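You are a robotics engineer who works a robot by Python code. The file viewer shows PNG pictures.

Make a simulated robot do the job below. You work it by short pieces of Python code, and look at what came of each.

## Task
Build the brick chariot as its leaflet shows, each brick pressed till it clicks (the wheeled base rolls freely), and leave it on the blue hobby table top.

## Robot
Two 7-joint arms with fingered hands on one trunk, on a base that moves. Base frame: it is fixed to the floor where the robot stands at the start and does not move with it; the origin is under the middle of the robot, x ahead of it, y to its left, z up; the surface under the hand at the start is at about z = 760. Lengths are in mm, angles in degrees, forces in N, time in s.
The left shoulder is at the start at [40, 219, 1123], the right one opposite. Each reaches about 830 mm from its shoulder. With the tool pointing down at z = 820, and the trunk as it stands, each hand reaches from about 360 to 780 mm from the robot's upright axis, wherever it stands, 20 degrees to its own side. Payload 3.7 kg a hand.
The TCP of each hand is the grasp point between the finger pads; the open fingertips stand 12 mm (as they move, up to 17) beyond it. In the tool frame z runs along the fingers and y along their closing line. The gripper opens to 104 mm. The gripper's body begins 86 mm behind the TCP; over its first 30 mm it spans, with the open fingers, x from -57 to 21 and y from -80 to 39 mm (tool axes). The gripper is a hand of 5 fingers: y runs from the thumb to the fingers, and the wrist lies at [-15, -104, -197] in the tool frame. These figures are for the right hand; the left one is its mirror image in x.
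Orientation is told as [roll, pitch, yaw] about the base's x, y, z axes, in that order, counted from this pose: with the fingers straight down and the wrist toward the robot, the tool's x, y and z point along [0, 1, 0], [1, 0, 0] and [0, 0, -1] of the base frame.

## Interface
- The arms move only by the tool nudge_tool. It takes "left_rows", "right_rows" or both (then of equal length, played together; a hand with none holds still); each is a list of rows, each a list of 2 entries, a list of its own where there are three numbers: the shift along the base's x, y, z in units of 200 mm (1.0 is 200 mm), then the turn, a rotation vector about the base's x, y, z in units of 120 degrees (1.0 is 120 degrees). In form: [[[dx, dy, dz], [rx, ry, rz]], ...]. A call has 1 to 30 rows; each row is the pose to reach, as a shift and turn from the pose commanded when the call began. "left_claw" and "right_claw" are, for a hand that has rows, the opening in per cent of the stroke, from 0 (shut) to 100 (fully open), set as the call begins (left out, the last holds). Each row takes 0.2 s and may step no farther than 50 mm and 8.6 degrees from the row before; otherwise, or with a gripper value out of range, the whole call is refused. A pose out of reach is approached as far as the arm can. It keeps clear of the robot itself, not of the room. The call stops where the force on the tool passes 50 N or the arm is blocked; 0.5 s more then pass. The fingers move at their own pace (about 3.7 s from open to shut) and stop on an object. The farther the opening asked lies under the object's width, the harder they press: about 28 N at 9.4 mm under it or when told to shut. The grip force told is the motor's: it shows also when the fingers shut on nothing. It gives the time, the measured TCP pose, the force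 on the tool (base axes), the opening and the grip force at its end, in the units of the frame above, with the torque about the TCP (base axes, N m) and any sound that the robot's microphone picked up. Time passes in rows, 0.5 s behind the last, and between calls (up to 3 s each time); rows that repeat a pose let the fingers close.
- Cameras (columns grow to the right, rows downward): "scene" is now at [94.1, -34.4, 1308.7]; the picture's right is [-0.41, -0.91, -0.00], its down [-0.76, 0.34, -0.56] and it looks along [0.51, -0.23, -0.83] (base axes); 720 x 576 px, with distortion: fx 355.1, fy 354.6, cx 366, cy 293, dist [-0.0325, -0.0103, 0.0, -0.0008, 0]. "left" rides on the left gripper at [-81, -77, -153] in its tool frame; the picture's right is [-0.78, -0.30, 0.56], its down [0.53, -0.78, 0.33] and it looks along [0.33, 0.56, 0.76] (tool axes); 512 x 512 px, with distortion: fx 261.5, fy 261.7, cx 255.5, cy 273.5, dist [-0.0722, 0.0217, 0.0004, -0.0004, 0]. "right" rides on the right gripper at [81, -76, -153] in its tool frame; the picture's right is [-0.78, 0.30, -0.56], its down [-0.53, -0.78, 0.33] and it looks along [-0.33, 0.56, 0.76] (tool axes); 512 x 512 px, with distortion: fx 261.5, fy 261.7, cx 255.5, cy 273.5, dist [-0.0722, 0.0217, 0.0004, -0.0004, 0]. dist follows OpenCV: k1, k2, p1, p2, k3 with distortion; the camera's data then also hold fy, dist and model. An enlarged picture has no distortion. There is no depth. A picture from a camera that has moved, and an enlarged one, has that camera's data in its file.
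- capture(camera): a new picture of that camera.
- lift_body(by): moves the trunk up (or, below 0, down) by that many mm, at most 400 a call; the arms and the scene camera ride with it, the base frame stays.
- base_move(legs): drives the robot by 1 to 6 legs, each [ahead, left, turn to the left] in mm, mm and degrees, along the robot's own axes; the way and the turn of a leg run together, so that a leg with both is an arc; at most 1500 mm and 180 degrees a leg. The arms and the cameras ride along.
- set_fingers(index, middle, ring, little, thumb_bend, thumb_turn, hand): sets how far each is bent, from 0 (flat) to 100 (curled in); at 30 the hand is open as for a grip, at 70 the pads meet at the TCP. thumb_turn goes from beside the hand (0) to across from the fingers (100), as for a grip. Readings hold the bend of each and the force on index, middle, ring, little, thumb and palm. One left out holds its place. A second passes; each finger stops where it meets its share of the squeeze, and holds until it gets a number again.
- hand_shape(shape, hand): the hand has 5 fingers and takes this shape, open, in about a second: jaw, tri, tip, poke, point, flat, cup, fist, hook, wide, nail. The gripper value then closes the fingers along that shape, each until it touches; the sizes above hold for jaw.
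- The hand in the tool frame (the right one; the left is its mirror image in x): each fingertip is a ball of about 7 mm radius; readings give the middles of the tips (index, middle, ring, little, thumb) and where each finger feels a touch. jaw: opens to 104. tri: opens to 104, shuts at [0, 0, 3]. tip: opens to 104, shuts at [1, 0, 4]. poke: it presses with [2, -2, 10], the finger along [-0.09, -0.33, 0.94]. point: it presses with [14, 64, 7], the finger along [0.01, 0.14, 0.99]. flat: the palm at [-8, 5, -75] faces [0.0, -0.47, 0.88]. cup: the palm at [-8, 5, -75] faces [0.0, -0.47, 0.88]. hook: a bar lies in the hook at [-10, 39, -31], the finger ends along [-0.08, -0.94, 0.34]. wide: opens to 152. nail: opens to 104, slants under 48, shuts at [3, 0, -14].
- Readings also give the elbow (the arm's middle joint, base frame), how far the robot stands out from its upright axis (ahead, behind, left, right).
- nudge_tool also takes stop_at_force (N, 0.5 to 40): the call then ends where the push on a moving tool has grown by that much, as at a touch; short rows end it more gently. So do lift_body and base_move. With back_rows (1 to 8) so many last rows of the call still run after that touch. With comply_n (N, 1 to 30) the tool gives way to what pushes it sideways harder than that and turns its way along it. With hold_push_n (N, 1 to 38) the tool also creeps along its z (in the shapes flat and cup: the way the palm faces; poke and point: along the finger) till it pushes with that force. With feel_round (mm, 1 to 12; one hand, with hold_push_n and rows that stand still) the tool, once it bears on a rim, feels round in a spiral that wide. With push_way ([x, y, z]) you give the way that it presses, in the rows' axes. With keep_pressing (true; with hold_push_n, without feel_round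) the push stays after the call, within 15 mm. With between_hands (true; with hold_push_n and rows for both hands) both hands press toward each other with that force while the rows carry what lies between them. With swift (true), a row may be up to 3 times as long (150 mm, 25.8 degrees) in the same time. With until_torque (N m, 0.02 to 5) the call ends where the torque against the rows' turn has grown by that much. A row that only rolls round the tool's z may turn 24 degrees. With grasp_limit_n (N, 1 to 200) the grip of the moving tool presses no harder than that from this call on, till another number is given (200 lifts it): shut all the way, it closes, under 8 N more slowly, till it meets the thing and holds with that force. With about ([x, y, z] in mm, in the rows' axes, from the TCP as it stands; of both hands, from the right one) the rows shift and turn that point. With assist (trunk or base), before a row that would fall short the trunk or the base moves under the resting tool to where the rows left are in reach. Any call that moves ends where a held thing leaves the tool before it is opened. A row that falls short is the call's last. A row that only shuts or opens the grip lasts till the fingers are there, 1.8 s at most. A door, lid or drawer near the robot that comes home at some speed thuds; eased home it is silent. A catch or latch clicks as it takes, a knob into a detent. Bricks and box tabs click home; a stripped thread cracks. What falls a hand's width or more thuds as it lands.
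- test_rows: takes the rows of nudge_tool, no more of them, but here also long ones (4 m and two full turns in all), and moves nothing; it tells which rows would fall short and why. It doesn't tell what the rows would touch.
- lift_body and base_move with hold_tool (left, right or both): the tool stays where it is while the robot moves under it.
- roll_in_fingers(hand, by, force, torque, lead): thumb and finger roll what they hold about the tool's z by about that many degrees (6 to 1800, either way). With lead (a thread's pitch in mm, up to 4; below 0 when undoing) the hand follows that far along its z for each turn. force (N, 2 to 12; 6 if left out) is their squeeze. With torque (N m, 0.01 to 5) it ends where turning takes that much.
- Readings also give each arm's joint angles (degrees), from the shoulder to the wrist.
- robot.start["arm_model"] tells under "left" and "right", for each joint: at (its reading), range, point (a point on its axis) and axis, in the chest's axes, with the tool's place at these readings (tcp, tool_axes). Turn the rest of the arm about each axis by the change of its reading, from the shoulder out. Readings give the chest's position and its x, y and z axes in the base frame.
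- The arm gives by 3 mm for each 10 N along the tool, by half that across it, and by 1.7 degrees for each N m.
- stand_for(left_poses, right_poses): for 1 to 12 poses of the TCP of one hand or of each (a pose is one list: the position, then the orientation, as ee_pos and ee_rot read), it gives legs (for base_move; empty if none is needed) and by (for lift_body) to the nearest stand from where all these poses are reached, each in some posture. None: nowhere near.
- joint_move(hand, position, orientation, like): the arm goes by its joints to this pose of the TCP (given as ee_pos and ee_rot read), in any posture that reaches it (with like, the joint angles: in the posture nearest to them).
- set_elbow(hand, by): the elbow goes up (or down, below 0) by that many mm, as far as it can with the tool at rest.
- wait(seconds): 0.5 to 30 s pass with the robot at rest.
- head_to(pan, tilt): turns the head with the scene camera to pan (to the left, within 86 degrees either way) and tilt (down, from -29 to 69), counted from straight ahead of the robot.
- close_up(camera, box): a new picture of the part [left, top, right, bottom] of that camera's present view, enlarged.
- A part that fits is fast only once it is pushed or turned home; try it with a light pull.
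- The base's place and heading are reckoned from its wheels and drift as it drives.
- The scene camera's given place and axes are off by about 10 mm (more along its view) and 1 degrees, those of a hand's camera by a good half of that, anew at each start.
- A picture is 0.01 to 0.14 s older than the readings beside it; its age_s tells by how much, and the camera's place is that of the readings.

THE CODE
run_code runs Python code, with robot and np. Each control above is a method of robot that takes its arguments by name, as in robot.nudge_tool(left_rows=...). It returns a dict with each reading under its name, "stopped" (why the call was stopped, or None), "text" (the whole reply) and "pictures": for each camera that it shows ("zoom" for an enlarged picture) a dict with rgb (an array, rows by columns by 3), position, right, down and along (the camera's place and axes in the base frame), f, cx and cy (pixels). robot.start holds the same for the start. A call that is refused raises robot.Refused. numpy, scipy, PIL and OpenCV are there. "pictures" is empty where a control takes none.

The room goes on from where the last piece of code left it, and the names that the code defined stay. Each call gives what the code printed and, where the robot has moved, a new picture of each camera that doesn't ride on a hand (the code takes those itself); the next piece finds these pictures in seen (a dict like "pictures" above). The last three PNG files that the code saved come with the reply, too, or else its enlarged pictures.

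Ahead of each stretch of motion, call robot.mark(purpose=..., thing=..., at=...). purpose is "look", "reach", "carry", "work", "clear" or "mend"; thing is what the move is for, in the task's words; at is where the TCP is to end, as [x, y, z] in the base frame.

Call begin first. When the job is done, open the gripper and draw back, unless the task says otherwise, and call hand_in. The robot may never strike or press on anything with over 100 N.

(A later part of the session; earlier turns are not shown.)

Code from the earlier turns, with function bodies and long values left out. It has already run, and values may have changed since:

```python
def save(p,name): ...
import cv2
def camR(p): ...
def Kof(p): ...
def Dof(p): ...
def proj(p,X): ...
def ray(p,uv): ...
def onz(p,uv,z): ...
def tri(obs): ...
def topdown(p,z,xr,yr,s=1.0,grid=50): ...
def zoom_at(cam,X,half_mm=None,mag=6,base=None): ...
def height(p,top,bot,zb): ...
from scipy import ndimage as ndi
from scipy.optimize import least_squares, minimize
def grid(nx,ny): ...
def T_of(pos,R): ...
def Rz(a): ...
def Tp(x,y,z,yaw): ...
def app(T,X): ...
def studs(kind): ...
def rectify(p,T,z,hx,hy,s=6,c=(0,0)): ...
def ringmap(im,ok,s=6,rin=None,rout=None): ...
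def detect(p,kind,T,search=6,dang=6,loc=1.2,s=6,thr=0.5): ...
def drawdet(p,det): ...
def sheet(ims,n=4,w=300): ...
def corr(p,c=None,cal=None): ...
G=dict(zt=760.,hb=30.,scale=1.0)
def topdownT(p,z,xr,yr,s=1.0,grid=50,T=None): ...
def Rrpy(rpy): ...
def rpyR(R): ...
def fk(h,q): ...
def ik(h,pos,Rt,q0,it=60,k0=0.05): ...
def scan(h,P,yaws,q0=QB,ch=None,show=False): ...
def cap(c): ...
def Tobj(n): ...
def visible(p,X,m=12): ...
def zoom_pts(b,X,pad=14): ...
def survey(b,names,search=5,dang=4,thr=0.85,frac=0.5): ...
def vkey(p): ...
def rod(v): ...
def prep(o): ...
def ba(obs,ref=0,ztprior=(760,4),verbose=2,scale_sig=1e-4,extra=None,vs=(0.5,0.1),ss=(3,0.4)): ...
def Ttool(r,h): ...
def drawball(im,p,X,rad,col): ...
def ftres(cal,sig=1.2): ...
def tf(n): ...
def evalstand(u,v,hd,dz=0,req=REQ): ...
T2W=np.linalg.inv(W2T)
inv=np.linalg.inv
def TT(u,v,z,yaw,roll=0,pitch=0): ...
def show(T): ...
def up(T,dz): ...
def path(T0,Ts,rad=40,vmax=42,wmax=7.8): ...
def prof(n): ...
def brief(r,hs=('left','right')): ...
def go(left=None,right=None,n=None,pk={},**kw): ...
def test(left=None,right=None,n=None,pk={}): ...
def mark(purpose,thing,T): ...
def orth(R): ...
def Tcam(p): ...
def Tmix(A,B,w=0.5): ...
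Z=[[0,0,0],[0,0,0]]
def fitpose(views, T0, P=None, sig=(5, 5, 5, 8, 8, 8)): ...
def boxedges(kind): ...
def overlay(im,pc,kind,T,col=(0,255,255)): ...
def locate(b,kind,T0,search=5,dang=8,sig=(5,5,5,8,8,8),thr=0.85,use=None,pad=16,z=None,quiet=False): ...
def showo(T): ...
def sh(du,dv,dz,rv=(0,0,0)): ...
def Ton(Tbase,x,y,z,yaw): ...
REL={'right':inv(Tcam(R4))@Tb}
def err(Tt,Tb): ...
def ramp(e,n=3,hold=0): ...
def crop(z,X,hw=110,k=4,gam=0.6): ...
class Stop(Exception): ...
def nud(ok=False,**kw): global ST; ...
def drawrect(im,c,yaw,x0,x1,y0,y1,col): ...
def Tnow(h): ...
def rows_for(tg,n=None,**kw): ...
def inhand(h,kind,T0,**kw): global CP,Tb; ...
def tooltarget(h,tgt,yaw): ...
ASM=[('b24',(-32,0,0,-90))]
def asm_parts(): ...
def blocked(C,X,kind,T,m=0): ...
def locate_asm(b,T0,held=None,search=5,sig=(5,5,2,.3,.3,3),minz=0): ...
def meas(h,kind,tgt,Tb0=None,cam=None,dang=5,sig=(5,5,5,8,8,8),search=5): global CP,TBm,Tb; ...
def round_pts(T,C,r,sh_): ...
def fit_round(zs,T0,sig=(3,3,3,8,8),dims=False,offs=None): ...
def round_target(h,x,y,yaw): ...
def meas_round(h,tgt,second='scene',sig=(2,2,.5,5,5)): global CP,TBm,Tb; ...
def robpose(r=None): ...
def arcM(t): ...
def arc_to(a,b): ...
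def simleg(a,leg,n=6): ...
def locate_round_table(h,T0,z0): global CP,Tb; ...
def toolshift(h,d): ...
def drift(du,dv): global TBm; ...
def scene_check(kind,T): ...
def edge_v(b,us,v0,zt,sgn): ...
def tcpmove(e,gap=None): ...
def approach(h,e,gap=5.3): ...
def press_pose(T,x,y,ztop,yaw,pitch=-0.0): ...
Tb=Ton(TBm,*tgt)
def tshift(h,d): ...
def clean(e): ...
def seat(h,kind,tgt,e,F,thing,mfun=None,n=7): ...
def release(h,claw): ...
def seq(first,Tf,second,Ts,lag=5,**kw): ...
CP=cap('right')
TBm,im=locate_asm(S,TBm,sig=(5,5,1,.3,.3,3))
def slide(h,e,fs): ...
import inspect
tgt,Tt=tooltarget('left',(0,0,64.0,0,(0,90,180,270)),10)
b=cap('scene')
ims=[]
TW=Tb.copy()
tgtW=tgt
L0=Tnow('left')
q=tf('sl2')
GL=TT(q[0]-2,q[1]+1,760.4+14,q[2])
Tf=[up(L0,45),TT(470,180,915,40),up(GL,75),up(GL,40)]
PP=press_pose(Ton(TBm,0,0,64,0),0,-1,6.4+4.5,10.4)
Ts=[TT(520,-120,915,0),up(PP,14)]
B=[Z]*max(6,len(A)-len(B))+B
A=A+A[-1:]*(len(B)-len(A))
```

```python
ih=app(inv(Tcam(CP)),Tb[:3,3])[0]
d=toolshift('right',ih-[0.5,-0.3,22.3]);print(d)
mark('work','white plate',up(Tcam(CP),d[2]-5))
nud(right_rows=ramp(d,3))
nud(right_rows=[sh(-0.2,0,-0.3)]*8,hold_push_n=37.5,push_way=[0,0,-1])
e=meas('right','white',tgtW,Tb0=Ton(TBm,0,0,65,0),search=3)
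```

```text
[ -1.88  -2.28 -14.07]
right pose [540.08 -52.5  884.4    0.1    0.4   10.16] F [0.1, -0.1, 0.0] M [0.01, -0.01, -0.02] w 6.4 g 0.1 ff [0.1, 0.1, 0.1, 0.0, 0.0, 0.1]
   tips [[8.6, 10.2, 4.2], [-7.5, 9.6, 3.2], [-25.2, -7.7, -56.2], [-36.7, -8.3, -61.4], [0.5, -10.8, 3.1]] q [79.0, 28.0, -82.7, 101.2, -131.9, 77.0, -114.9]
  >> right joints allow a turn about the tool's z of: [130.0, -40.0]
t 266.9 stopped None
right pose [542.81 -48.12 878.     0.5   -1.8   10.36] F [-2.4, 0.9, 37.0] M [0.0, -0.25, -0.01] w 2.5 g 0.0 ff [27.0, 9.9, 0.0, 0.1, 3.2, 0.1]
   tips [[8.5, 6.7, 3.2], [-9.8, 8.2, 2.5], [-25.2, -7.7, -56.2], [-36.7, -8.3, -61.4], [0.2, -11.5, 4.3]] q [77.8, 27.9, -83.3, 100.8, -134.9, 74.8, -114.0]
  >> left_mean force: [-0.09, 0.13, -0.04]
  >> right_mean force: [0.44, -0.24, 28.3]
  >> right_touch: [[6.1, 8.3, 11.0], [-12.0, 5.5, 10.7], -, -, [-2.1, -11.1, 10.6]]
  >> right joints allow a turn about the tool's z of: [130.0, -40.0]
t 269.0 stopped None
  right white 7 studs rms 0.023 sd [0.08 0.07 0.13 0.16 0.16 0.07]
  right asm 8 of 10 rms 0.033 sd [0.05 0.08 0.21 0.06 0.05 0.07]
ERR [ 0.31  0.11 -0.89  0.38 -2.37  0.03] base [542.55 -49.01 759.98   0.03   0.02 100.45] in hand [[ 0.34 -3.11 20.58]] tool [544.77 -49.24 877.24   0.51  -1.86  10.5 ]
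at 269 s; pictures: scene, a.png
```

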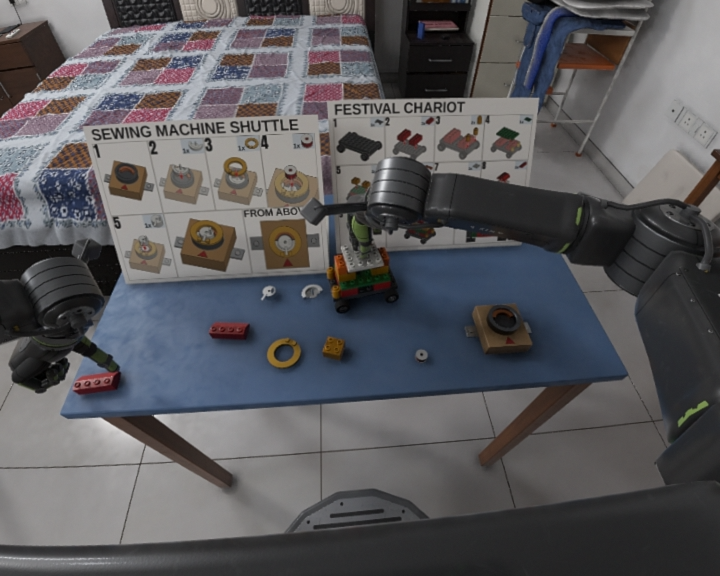

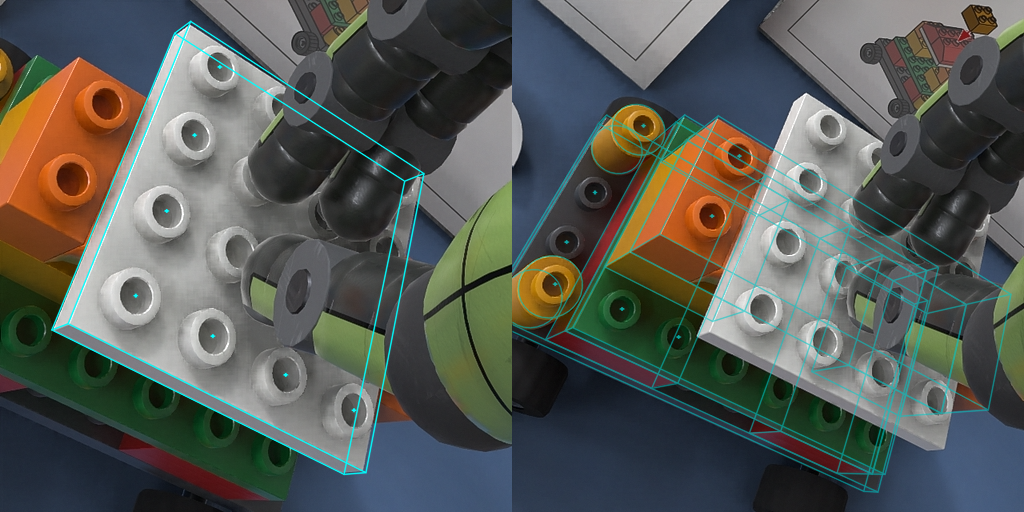

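```python
ax=np.array([-0.181,0.983,0]);ab=(T2W[:3,:3]@np.array([7,1.3,-4.0])).tolist()
nud(right_rows=[sh(-0.6*k,0,-0.3,rv=-7*k*ax) for k in (0.2,0.45,0.7,0.9,1,1)],hold_push_n=37.5,push_way=[0,0,-1],about=ab)
e=meas('right','white',tgtW,Tb0=Ton(TBm,0,0,64.3,0),search=3)
```

```text
right pose [538.93 -51.03 875.6   -0.1   -8.5   10.46] F [-7.5, 2.3, 35.9] M [-0.15, 0.09, -0.06] w 6.7 g 0.0 ff [0.4, 20.8, 0.1, 0.0, 20.1, 0.1]
   tips [[9.4, 15.5, 5.1], [-9.1, 10.2, 2.4], [-25.2, -7.7, -56.2], [-36.7, -8.3, -61.4], [-0.5, -10.1, 3.1]] q [76.1, 29.8, -84.8, 106.3, -144.4, 74.2, -108.8]
  >> right_touch: [[9.1, 12.5, 11.7], [-10.2, 8.0, 10.8], -, -, [0.3, -12.3, 10.9]]
  >> right joints allow a turn about the tool's z of: [300.0, -40.0]
  >> heard: click
t 270.9 stopped None
  right white 6 studs rms 0.009 sd [0.1  0.13 0.18 0.14 0.12 0.06]
  right asm 11 of 13 rms 0.031 sd [0.04 0.05 0.1  0.06 0.04 0.03]
ERR [-0.18  0.02  0.25  0.04 -0.01  0.01] base [541.4  -47.69 759.91   0.03   0.02 100.44] in hand [[ 0.52 -1.02 20.29]] tool [539.74 -48.56 875.58  -0.18  -8.52  10.57]
at 271 s; pictures: scene, a.png
```

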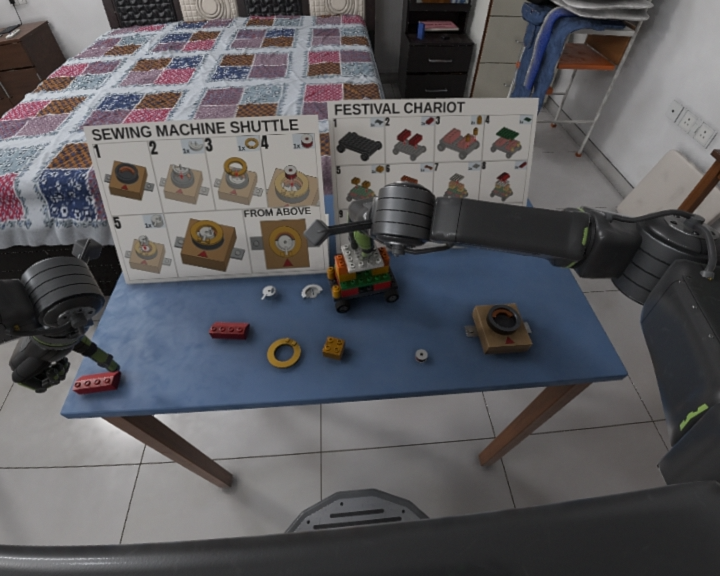

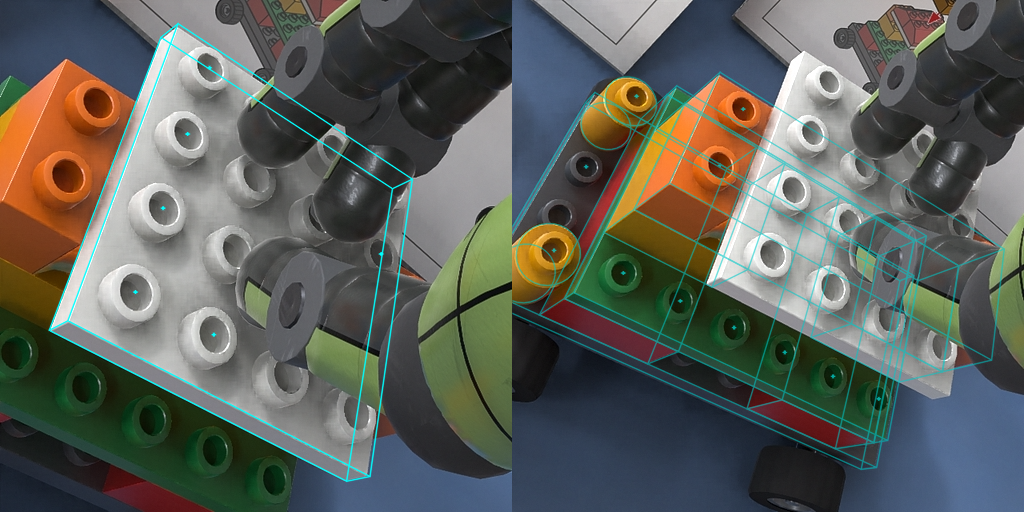

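```python
ASM.append(('white',tgtW))
R0=Tnow('right');s=show(R0)
PK=TT(430,-360,915,-50)
mark('clear','white plate',PK)
go(right=[TT(s[0]-3,s[1],s[2]+28,s[5],0,-6),TT(s[0]-4,s[1],s[2]+70,s[5],0,-4),PK],pk=dict(rad=18,vmax=36),right_claw=80)
mark('reach','red slope',GL)
ST=robot.hand_shape(shape='tri',hand='left');brief(ST,['left'])
inhand('left','slope',Tobj('sl2'),sig=(5,5,1.5,.3,.3,4))
save(CP['rgb'],'b.png')
```

```text
right pose [ 431.09 -362.01  891.2     0.1     2.    -50.24] F [-0.1, -0.5, 0.1] M [-0.02, 0.04, 0.0] w 83.9 g 0.0 ff [0.1, 0.0, 0.0, 0.1, 0.0, 0.0]
   tips [[8.6, 49.1, 3.8], [-8.5, 49.2, 4.3], [-25.2, -7.7, -56.2], [-36.7, -8.3, -61.4], [-0.3, -50.5, 3.5]] q [74.3, 71.2, -77.4, 125.7, -129.9, 99.0, -78.7]
  >> right joints allow a turn about the tool's z of: [270.0, -70.0]
t 274.6 stopped None
left pose [371.09 410.28 815.2    0.1   -0.2   94.96] F [-0.5, 0.2, -0.7] M [0.04, 0.01, 0.0] w 100.7 g 0.0 ff [0.1, 0.0, 0.1, 0.0, 0.0, 0.0]
   tips [[-8.6, 57.8, 3.1], [9.2, 54.0, 5.5], [25.4, -7.6, -54.6], [36.5, -9.5, -62.6], [-0.3, -59.7, 2.2]] q [87.0, 70.5, -107.8, 118.1, -122.3, 103.1, -35.0]
t 275.5 stopped None
  left slope 4 studs rms 0.014 sd [0.16 0.2  0.43 0.3  0.28 0.16]
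obj [372.97 411.33 759.57  -0.02  -0.    95.25] tool [371.87 410.76 814.92   0.1   -0.14  94.89] in hand [-1.24  0.34 55.35]
at 276 s; pictures: scene, a.png, b.png
```

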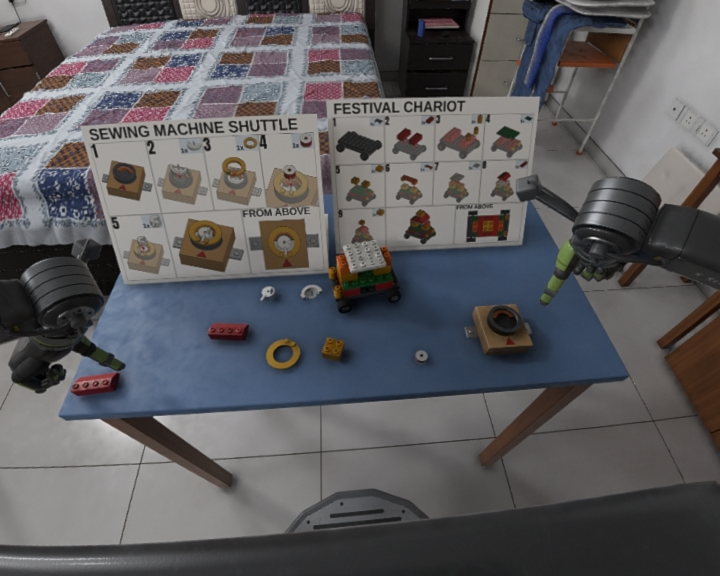

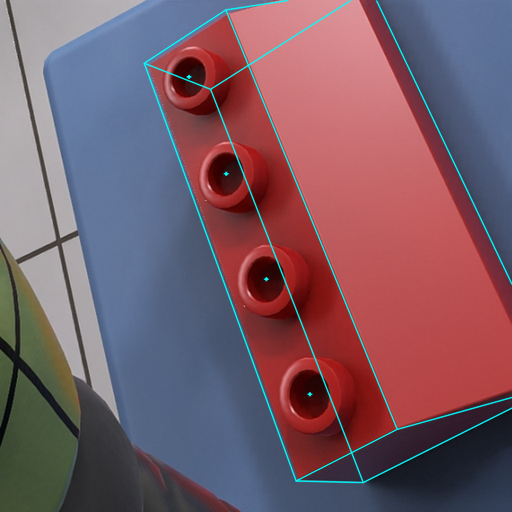

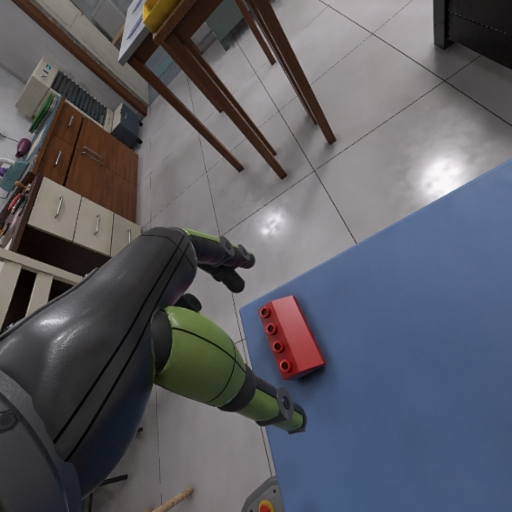

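```python
d=toolshift('left',REL['left'][:3,3]-[-1.7,-0.3,14.8]);print(d)
nud(left_rows=ramp(np.r_[d,0,0,0.3],5),left_claw=76)
inhand('left','slope',Tb,sig=(4,4,1.5,.3,.3,3))
save(CP['rgb'],'b.png')
```

```text
[ -0.6    0.69 -40.55]
left pose [369.47 411.56 772.7    0.    -0.3   95.36] F [-0.1, 0.4, -0.1] M [0.0, 0.05, 0.0] w 78.8 g 0.0 ff [0.1, 0.1, 0.1, 0.0, 0.0, 0.0]
   tips [[-9.1, 47.4, 3.7], [8.9, 45.6, 4.2], [25.4, -7.6, -54.6], [37.0, -8.0, -62.4], [-0.2, -47.9, 3.4]] q [83.1, 67.9, -111.8, 114.6, -125.2, 97.3, -31.3]
  >> left joints allow a turn about the tool's z of: [100.0, -230.0]
t 277.5 stopped None
  left slope 4 studs rms 0.026 sd [0.19 0.24 0.4  0.3  0.28 0.2 ]
obj [374.13 411.18 758.8   -0.06  -0.01  95.34] tool [371.52 410.94 771.21   0.19  -0.18  95.38] in hand [-2.66 -0.04 12.4 ]
at 278 s; pictures: scene, a.png, b.png
```

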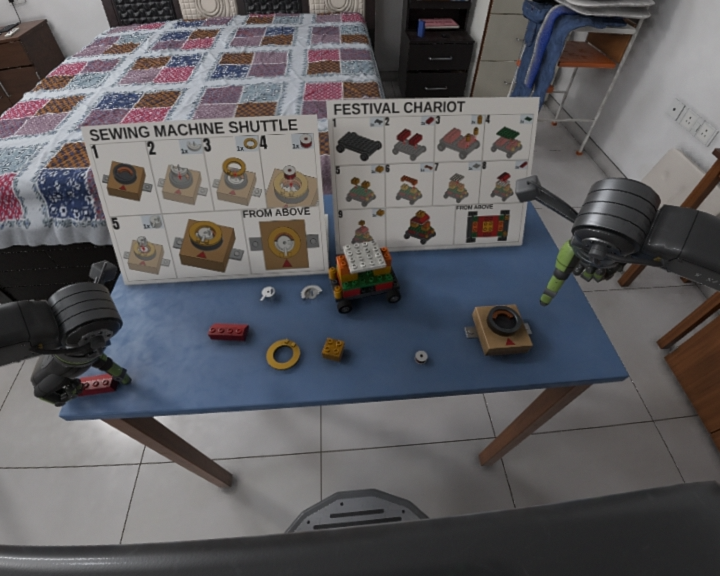

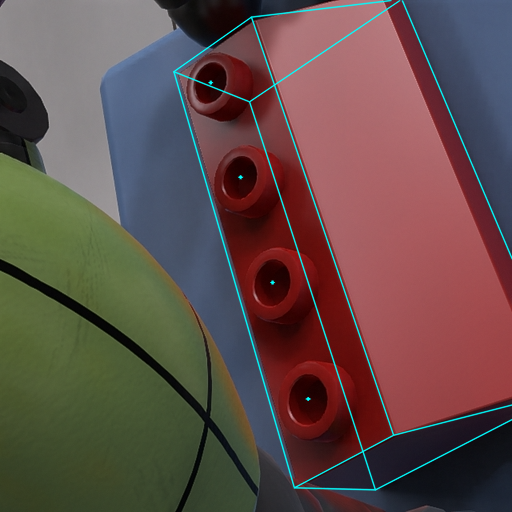

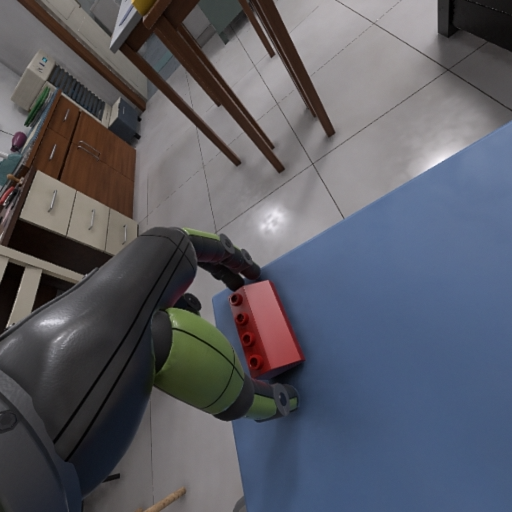

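```python
nud(left_rows=[sh(0.7,0,2.0)]*5,left_claw=0,grasp_limit_n=200)
inhand('left','slope',Tb,sig=(4,4,2,2,2,3))
save(CP['rgb'],'b.png')
```

```text
left pose [370.52 410.59 775.1    0.    -0.3   95.36] F [0.0, 1.1, 0.1] M [-0.01, 0.01, 0.0] w 54.4 g 28.3 ff [13.2, 12.8, 0.0, 0.0, 26.1, 0.0]
   tips [[-8.0, 35.2, 4.1], [7.9, 37.0, 3.5], [25.1, -6.9, -58.9], [35.7, -7.6, -65.6], [-0.3, -37.5, 3.5]] q [83.3, 67.9, -111.7, 114.7, -125.0, 97.6, -31.4]
  >> left_mean force: [0.21, -0.21, 0.22]
  >> left_touch: [[-8.0, 30.6, 4.3], [8.0, 30.5, 4.4], -, -, [0.1, -31.5, 2.9]]
  >> right_mean force: [0.19, -0.17, -0.06]
  >> left joints allow a turn about the tool's z of: [100.0, -230.0]
t 279.0 stopped None
  left slope 4 studs rms 0.019 sd [0.4  0.52 0.85 2.   0.72 0.44]
obj [373.43 410.53 757.55   0.48   0.04  95.06] tool [370.76 411.   772.44   0.18  -0.21  95.41] in hand [-2.66 -0.78 14.88]
at 279 s; pictures: scene, a.png, b.png
```

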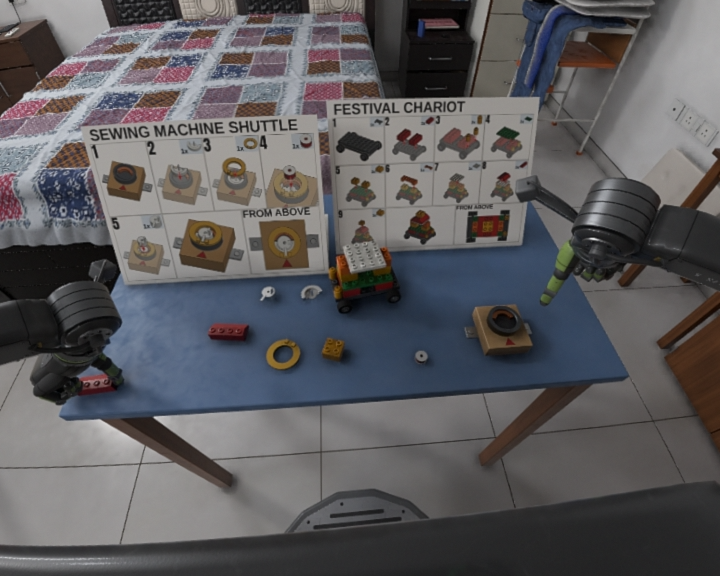

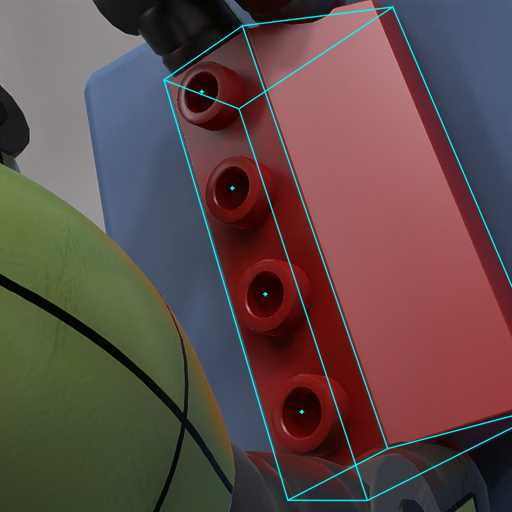

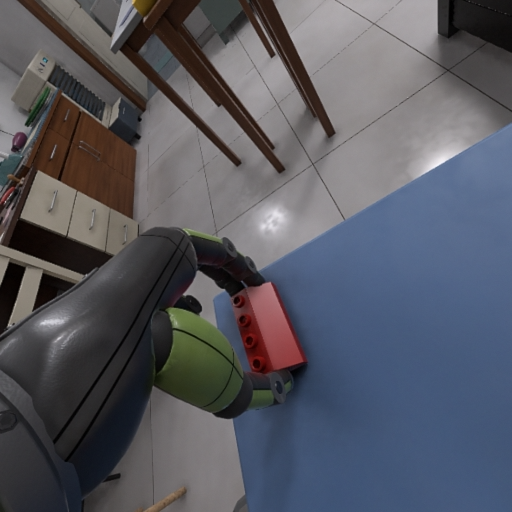

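```python
SLP=dict(lip=7.7,a=31.9,b=15.9,r=0.0,h=19.2)
def slope_edges(S=SLP):
    a,b,l,r,h=S['a'],S['b'],S['lip'],S['r'],S['h']
    return {'ridge':([-a,r,h],[a,r,h]),'liptop':([-a,-b,l],[a,-b,l]),'lipbot':([-a,-b,0],[a,-b,0]),'backtop':([-a,b,h],[a,b,h]),'backbot':([-a,b,0],[a,b,0]),
      'e0top':([-a,r,h],[-a,b,h]),'e1top':([a,r,h],[a,b,h]),'e0sl':([-a,r,h],[-a,-b,l]),'e1sl':([a,r,h],[a,-b,l])}
def edge_meas(pc,T,names,rng=1.3,S=SLP):
    im=cv2.GaussianBlur(np.sqrt(pc['rgb'].astype(np.float32)),(0,0),0.8);out=[]
    for n in names:
        A,B=map(np.array,slope_edges(S)[n]);L=np.linalg.norm(B-A);k=4 if L>40 else 1
        for j in range(k):
            t=(j+np.linspace(0.15,0.85,14))/k;X=app(T,(A+t[:,None]*(B-A))*G['scale']);uv=proj(pc,X)
            if (uv<3).any() or (uv[:,0]>im.shape[1]-3).any() or (uv[:,1]>im.shape[0]-3).any(): continue
            dv=uv[-1]-uv[0];nn=np.array([-dv[1],dv[0]])/np.linalg.norm(dv);px=pc['f']/((X.mean(0)-pc['position'])@pc['along'])
            o=np.arange(-rng*px,rng*px+.01,0.25);Q=uv[:,None]+o[None,:,None]*nn
            pr=np.stack([ndi.map_coordinates(im[...,c],[Q[...,1],Q[...,0]],order=1) for c in range(3)],-1)
            g=np.median(np.linalg.norm(ndi.gaussian_filter1d(pr,2,axis=1,order=1),axis=2),0)*4
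            i=g.argmax()
            if i in(0,len(o)-1) or g[i]<0.25: continue
            out.append((n,t.mean(),uv.mean(0)+o[i]*nn,nn,px,o[i]/px,g[i]))
    return out
def edge_res(pc,T,E,S=SLP):
    ed=slope_edges(S);X=np.array([np.array(ed[e[0]][0])*(1-e[1])+np.array(ed[e[0]][1])*e[1] for e in E])*G['scale']
    uv=proj(pc,app(T,X));return np.array([(u-e[2])@e[3]/e[4] for u,e in zip(uv,E)])
b=cap('left')
T0,_=locate(b,'slope',Tobj('sl2'),sig=(4,4,3,.15,.15,3))
z=zoom_pts(b,app(T0,[[x,y,zz] for x in(-32,32) for y in(-16,16) for zz in(0,22)]),pad=3);pc=corr(z)
NM=['ridge','liptop','lipbot','backtop','e0top','e1top','e0sl','e1sl']
E=edge_meas(pc,T0,NM,rng=1.6)
for x in E: print(x[0],round(x[1],2),round(x[5],2),round(float(x[6]),2))
im=z['rgb'].copy()
for x in E: cv2.circle(im,tuple(np.round(x[2]).astype(int).tolist()),2,(0,255,0),-1)
save(im,'a.png')
def rs(x): return edge_res(pc,T0,E,dict(lip=x[0],a=x[1],b=x[2],r=x[3],h=x[4]))
s=least_squares(rs,[7.7,31.9,15.9,0,19.2],loss='cauchy',f_scale=0.1);print(s.x,s.fun.round(2),showo(T0),app(inv(Tcam(b)),T0[:3,3]))
```

```text
left slope 4 studs rms 0.023 sd [0.13 0.17 0.29 0.15 0.15 0.13]
ridge 0.12 0.28 1.86
ridge 0.38 0.31 2.22
ridge 0.63 0.37 2.08
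ridge 0.88 0.34 1.82
liptop 0.12 0.03 1.35
liptop 0.38 0.08 2.04
liptop 0.63 0.08 2.7
liptop 0.88 0.12 3.02
lipbot 0.12 -0.21 0.97
lipbot 0.38 -0.18 0.95
lipbot 0.63 -0.15 0.93
lipbot 0.88 -0.17 0.93
backtop 0.12 0.38 1.44
backtop 0.38 0.41 2.11
backtop 0.63 0.43 1.44
backtop 0.88 0.4 0.8
e1top 0.5 -0.53 3.03
e0sl 0.5 0.21 1.95
e1sl 0.5 0.96 0.48
[ 7.   31.95 15.71 -0.11 18.72] [ 0.04  0.01 -0.05 -0.02  0.06  0.01  0.   -0.04  0.04  0.01 -0.02 -0.    0.04  0.01 -0.01  0.02  0.3  -0.04 -0.73] [373.75 410.18 758.03   0.02   0.    95.31] [[-2.94 -1.15 14.39]]
at 279 s; pictures: a.png
```

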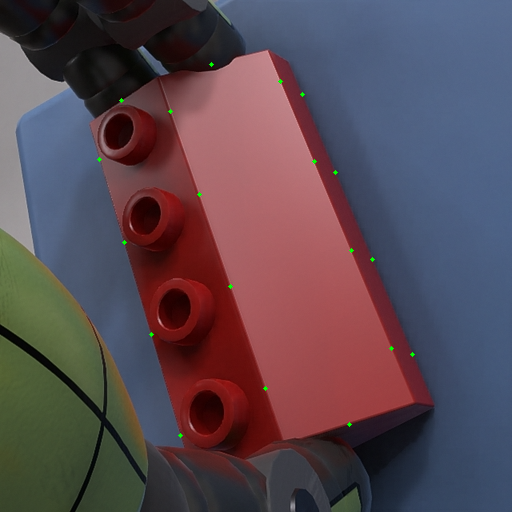

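```python
SLP.update(lip=7.0,a=31.9,b=15.71,r=-0.11,h=18.72)
if 'locate0' not in globals(): locate0=locate
def locate(b,kind,T0,search=5,dang=8,sig=(5,5,5,8,8,8),**kw):
    if kind!='slope' or b['cam']=='scene': return locate0(b,kind,T0,search=search,dang=dang,sig=sig,**kw)
    z=zoom_pts(b,app(T0,[[x,y,zz] for x in(-32,32) for y in(-16,16) for zz in(0,22)]),pad=4);pc=corr(z)
    T,im=locate0(b,kind,T0,search=search,dang=dang,sig=tuple(np.minimum(sig,(5,5,1.5,.5,2,8))),z=z,quiet=True)
    if T is None: return T,im
    d=locate.last[1];P=studs(kind)*G['scale'];c=np.array([0,0,12.]);T1=T
    mk=lambda x:T1@T_of(c+x[:3],rod(x[3:]))@T_of(-c,np.eye(3))
    for rng in(1.8,0.7):
        E=edge_meas(pc,T,['ridge','liptop','lipbot','backtop'],rng=rng)
        def res(x):
            T=mk(x);X=app(T,P[[q[0] for q in d]]);D=(X.mean(0)-pc['position'])@pc['along']
            return np.r_[((proj(pc,X)-np.array([q[1] for q in d]))*D/pc['f']).ravel()/0.05,edge_res(pc,T,E)/0.07,x/np.array(sig)]
        s=least_squares(res,np.zeros(6),loss='soft_l1');s=least_squares(res,s.x,loss='cauchy',f_scale=2);T=mk(s.x)
    print('  slope',len(d),'studs',len(E),'edge pts rms',round(np.sqrt((s.fun[:-6]**2).mean())*.06,3),'sd',np.sqrt(np.diag(np.linalg.pinv(s.jac.T@s.jac))))
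    im=drawdet(z,d)
    for x in E: cv2.circle(im,tuple(np.round(x[2]).astype(int).tolist()),2,(0,255,0),-1)
    return T,im
inhand('left','slope',T0)
tgt,Tt=tooltarget('left',(-16,0,70.4,-90,(0,)),10);print(tgt,show(Tt))
L0=Tnow('left');s=show(Tt)
W=[up(L0,55),TT(480,170,905,40),TT(s[0]-6,s[1]+35,s[2]+32,s[5]+2,s[3],s[4]),up(Tt,16)]
test(left=W,pk=dict(vmax=36,rad=35))
assert abs(s[5]-10)<4 and abs(s[3])<2 and abs(s[4])<2
mark('carry','red slope',Tt)
go(left=W,pk=dict(vmax=36,rad=35))
inhand('left','slope',Tcam(cap('left'))@REL['left'])
e=meas('left','slope',tgt)
save(CP['rgb'],'b.png')
```

```text
slope 4 studs 16 edge pts rms 0.026 sd [0.1  0.09 0.17 0.22 0.23 0.12]
obj [373.78 410.18 758.09   0.06  -0.02  95.22] tool [370.76 411.   772.44   0.18  -0.21  95.41] in hand [-2.98 -1.16 14.33]
(-16, 0, 70.4, -90) [544.89 -60.37 876.35   0.23  -0.14  10.63]
18 rows
every row is in reach
left fingertips at the last pose, as now bent (base frame): [[513.0, -279.0, 889.0], [517.0, -264.0, 889.0], [479.0, -239.0, 952.0], [480.0, -228.0, 958.0], [444.0, -257.0, 890.0]]
left pose [545.06 -59.53 892.8   -0.    -0.1   10.56] F [-0.1, 0.0, -0.7] M [-0.03, -0.04, 0.0] w 51.2 g 28.0 ff [14.4, 13.6, 0.1, 0.0, 28.0, 0.1]
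   tips [[-8.0, 35.2, 4.1], [8.0, 34.9, 4.0], [25.4, -5.1, -64.6], [37.8, -4.6, -69.6], [-0.3, -37.5, 3.5]] q [93.7, 4.9, -99.7, 85.2, -123.0, 82.7, -84.6]
  >> left_touch: [[-7.4, 30.6, 4.2], [9.7, 31.2, 4.3], -, -, [0.6, -32.4, 2.8]]
  >> left joints allow a turn about the tool's z of: [60.0, -70.0]
t 283.2 stopped None
  slope 4 studs 16 edge pts rms 0.099 sd [0.13 0.11 0.21 0.27 0.25 0.14]
obj [544.53 -63.99 879.58  -0.46  -0.29  10.39] tool [545.29 -60.92 893.74   0.15  -0.02  10.51] in hand [-2.92 -1.31 14.15]
  slope 4 studs 16 edge pts rms 0.099 sd [0.12 0.11 0.2  0.26 0.25 0.13]
  left asm 5 of 10 rms 0.031 sd [0.06 0.08 0.26 0.06 0.06 0.07]
ERR [  0.46  -5.7  -16.42   0.85   0.34  -0.11] base [542.18 -53.36 761.13   0.33   0.   100.28] in hand [[-2.9  -1.26 14.18]] tool [545.29 -60.92 893.74   0.15  -0.02  10.51]
at 283 s; pictures: scene, a.png, b.png
```

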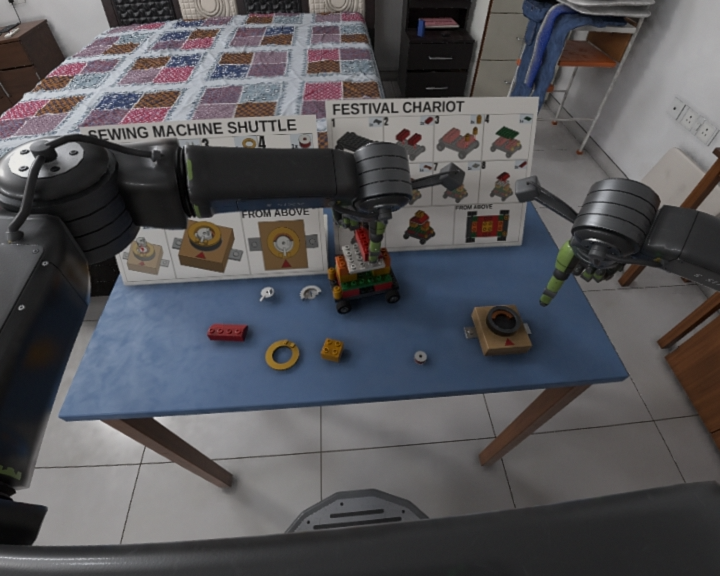

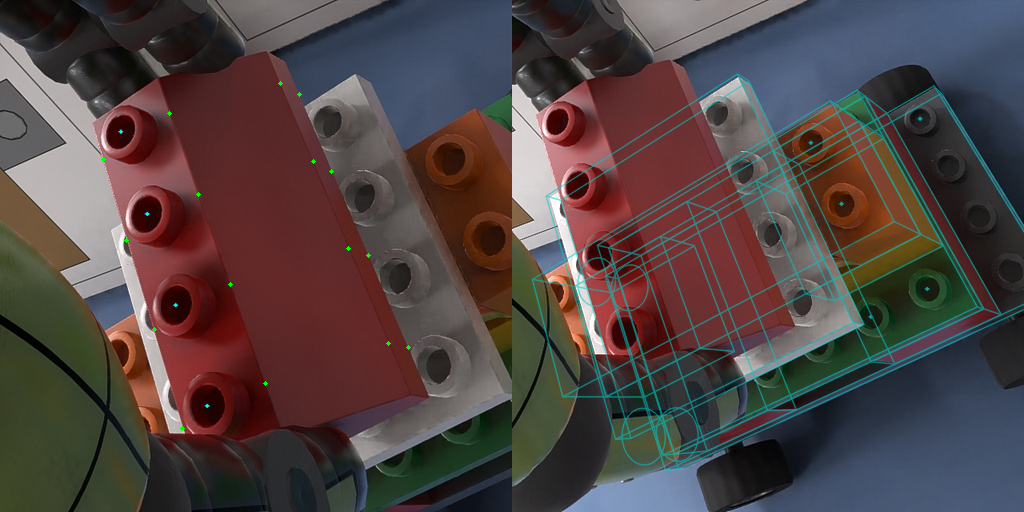

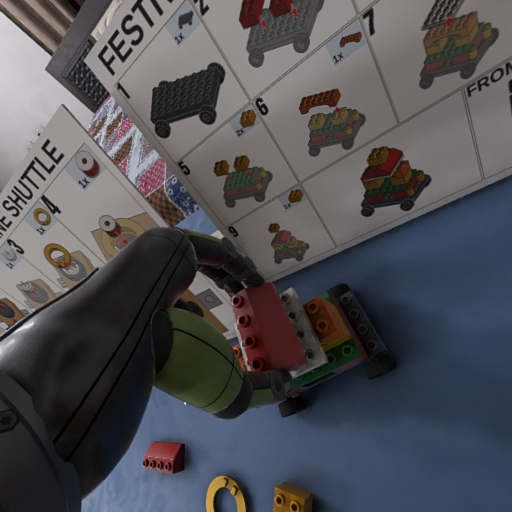

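```python
def flat(T):
    s=showo(T);return T2W@T_of(s[:3],Rz(s[5]))
TBm=flat(TBm);e=meas('left','slope',tgt)
e=seat('left','slope',tgt,e,38,'red slope',n=8)
```

```text
slope 4 studs 16 edge pts rms 0.099 sd [0.13 0.11 0.21 0.27 0.25 0.14]
  left asm 6 of 10 rms 0.066 sd [0.06 0.08 0.26 0.06 0.06 0.08]
ERR [  0.37  -5.78 -16.21   0.77   0.33  -0.03] base [542.06 -53.53 761.32   0.28   0.01 100.37] in hand [[-2.89 -1.26 14.19]] tool [545.29 -60.92 893.74   0.15  -0.02  10.51]
left pose [544.88 -65.88 882.     0.7    0.    10.76] F [-0.5, 0.1, -0.8] M [-0.01, 0.03, -0.04] w 51.2 g 27.9 ff [14.4, 13.6, 0.0, 0.1, 28.1, 0.1]
   tips [[-8.0, 35.2, 4.1], [8.0, 34.9, 4.0], [25.4, -5.1, -64.6], [37.8, -4.6, -69.6], [-0.3, -37.5, 3.5]] q [92.7, 3.4, -100.5, 83.4, -123.5, 82.4, -84.5]
  >> left_touch: [[-8.0, 30.9, 3.9], [8.7, 30.8, 4.1], -, -, [-0.1, -32.1, 3.0]]
  >> left joints allow a turn about the tool's z of: [60.0, -60.0]
t 284.8 stopped None
  slope 4 studs 16 edge pts rms 0.098 sd [0.13 0.12 0.21 0.26 0.26 0.15]
  left asm 8 of 14 rms 0.074 sd [0.05 0.05 0.13 0.05 0.05 0.05]
ERR [ 0.07 -0.48 -6.08  0.19  0.21 -0.13] base [543.16 -52.1  760.09   0.25  -0.14 100.54] in hand [[-2.88 -1.2  14.28]] tool [546.42 -64.91 882.51   0.76  -0.09  10.77]
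left pose [546.69 -69.46 877.7   -0.2   -1.    10.76] F [-1.2, 1.5, 35.3] M [-0.03, 0.07, 0.05] w 51.4 g 28.3 ff [15.1, 14.7, 0.1, 0.1, 30.4, 0.0]
   tips [[-8.1, 34.4, 4.3], [9.2, 33.9, 3.7], [25.4, -5.1, -64.6], [37.8, -4.6, -69.6], [0.1, -38.3, 3.8]] q [91.8, 2.9, -101.1, 82.4, -125.1, 81.1, -83.7]
  >> left_mean force: [-0.54, -0.03, 28.1]
  >> left_touch: [[-7.8, 29.8, 2.6], [9.4, 30.9, 2.9], -, -, [-0.1, -33.9, 3.1]]
  >> right_mean force: [0.17, 0.13, -0.1]
  >> left joints allow a turn about the tool's z of: [60.0, -60.0]
t 286.6 stopped None
  slope 4 studs 16 edge pts rms 0.106 sd [0.13 0.13 0.23 0.27 0.27 0.16]
  left asm 8 of 14 rms 0.086 sd [0.04 0.05 0.12 0.05 0.05 0.05]
ERR [ 0.69 -0.52 -3.89  1.8   0.81 -0.08] base [544.51 -56.67 760.28   0.21  -0.09 100.51] in hand [[-2.86 -2.53 11.02]] tool [548.34 -68.95 877.27  -0.16  -0.96  10.73]
at 287 s; pictures: scene, a.png
```

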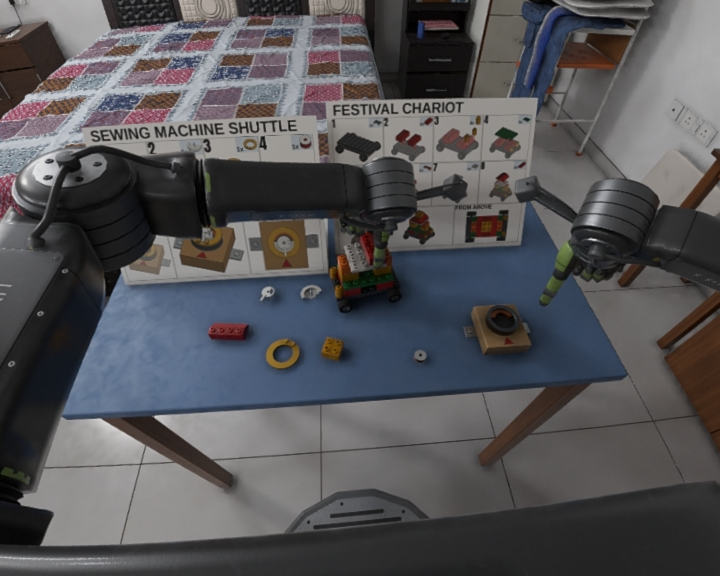

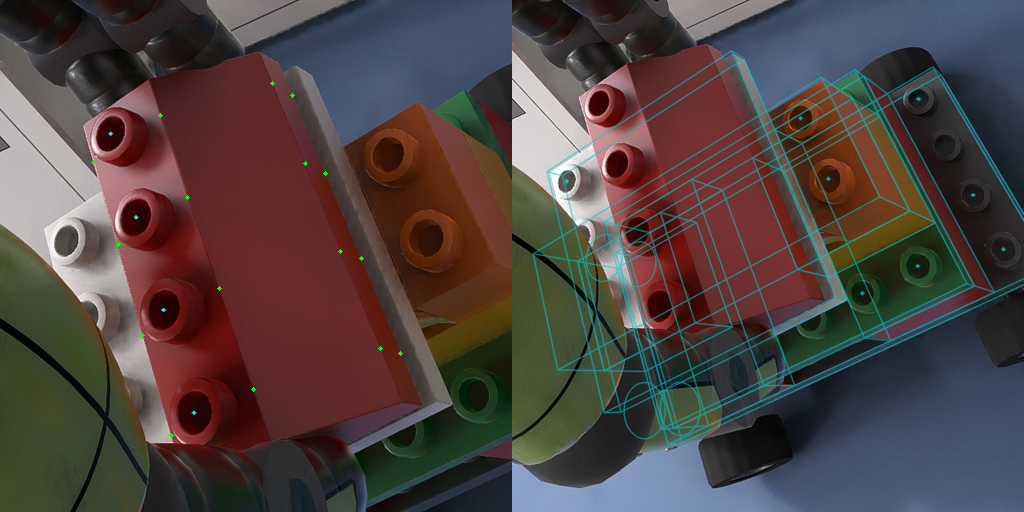

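```python
ims=[]
X=app(Tb,[[x,y,zz] for x in(-32,32) for y in(-16,16) for zz in(-10,22)])
for c in ['left','right','scene']:
    b=cap(c);z=zoom_pts(b,X,pad=6);im=z['rgb'];im=(255*(im/255.)**0.7).astype(np.uint8);save(cv2.resize(im,None,fx=1.8,fy=1.8,interpolation=cv2.INTER_CUBIC),c+'.png')
```

```text
Traceback (most recent call last):
  File "code147", line 4, in <module>
    b=cap(c);z=zoom_pts(b,X,pad=6);im=z['rgb'];im=(255*(im/255.)**0.7).astype(np.uint8);save(cv2.resize(im,None,fx=1.8,fy=1.8,interpolation=cv2.INTER_CUBIC),c+'.png')
               ~~~~~~~~^^^^^^^^^^^
  File "code19", line 10, in zoom_pts
    uv=proj(bc,Xp); uv=uv[uv[:,0]>-5000]; lo=np.maximum(uv.min(0),0);hi=np.minimum(uv.max(0),[W,H]); c=(lo+hi)/2
                                                        ~~~~~~^^^
ValueError: zero-size array to reduction operation minimum which has no identity
at 287 s; pictures: left.png
```

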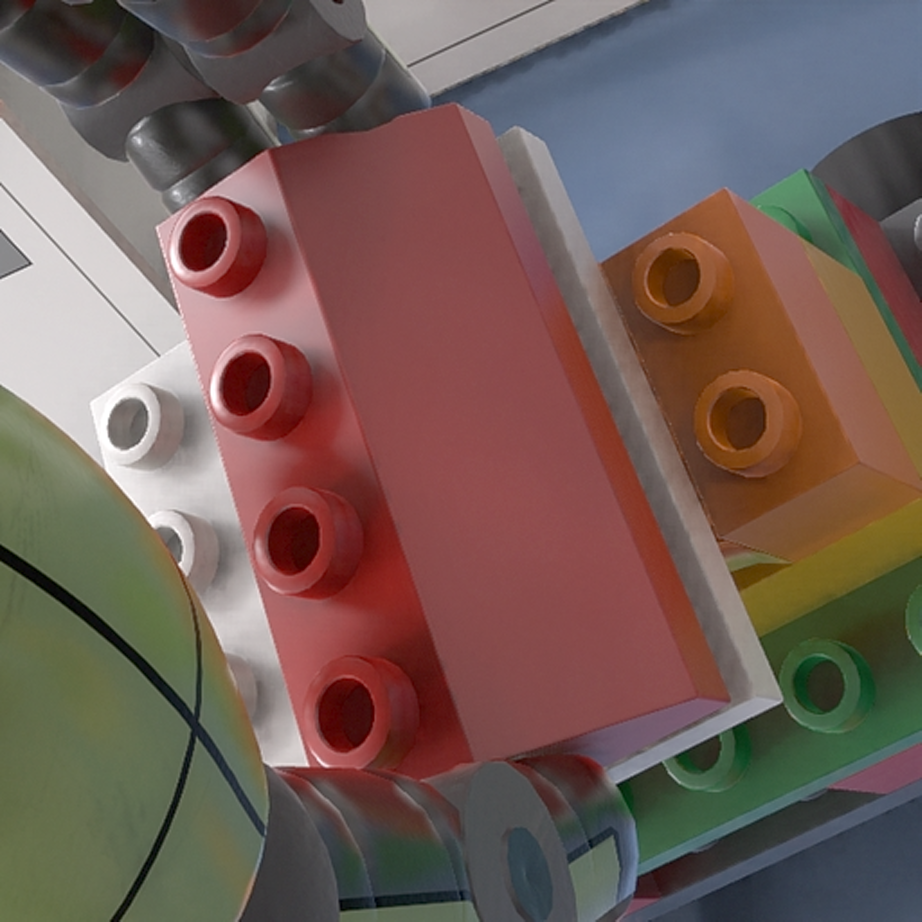

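```python
b=cap('scene');z=zoom_pts(b,X,pad=6);im=z['rgb'];im=(255*(im/255.)**0.7).astype(np.uint8);save(cv2.resize(im,None,fx=1.8,fy=1.8,interpolation=cv2.INTER_CUBIC),'b.png')
b=cap('left');z=zoom_pts(b,X,pad=6);pc=corr(z);ZL=z
im=(255*(z['rgb']/255.)**0.7).astype(np.uint8);im=cv2.resize(im,None,fx=2,fy=2,interpolation=cv2.INTER_CUBIC)
def draw2(im,pc,Ts,col):
    for k,T in Ts:
        for e_ in boxedges(k):
            uv=proj(pc,app(T,e_*G['scale']))*2+.5;cv2.polylines(im,[np.round(uv*16).astype(np.int32)],False,col,1,cv2.LINE_AA,4)
        t=np.linspace(0,2*np.pi,40)
        for p in studs(k):
            uv=proj(pc,app(T,(p+np.c_[4.7*np.cos(t),4.7*np.sin(t),0*t])*G['scale']))*2+.5;cv2.polylines(im,[np.round(uv*16).astype(np.int32)],False,col,1,cv2.LINE_AA,4)
draw2(im,pc,[('white',Ton(TBm,0,0,64,0))],(0,255,255));draw2(im,pc,[('slope',Tb)],(255,255,0));draw2(im,pc,[('arch',Ton(TBm,0,0,44.8,0))],(0,255,0))
save(im,'a.png')
```

```text
at 287 s; pictures: b.png, a.png
```

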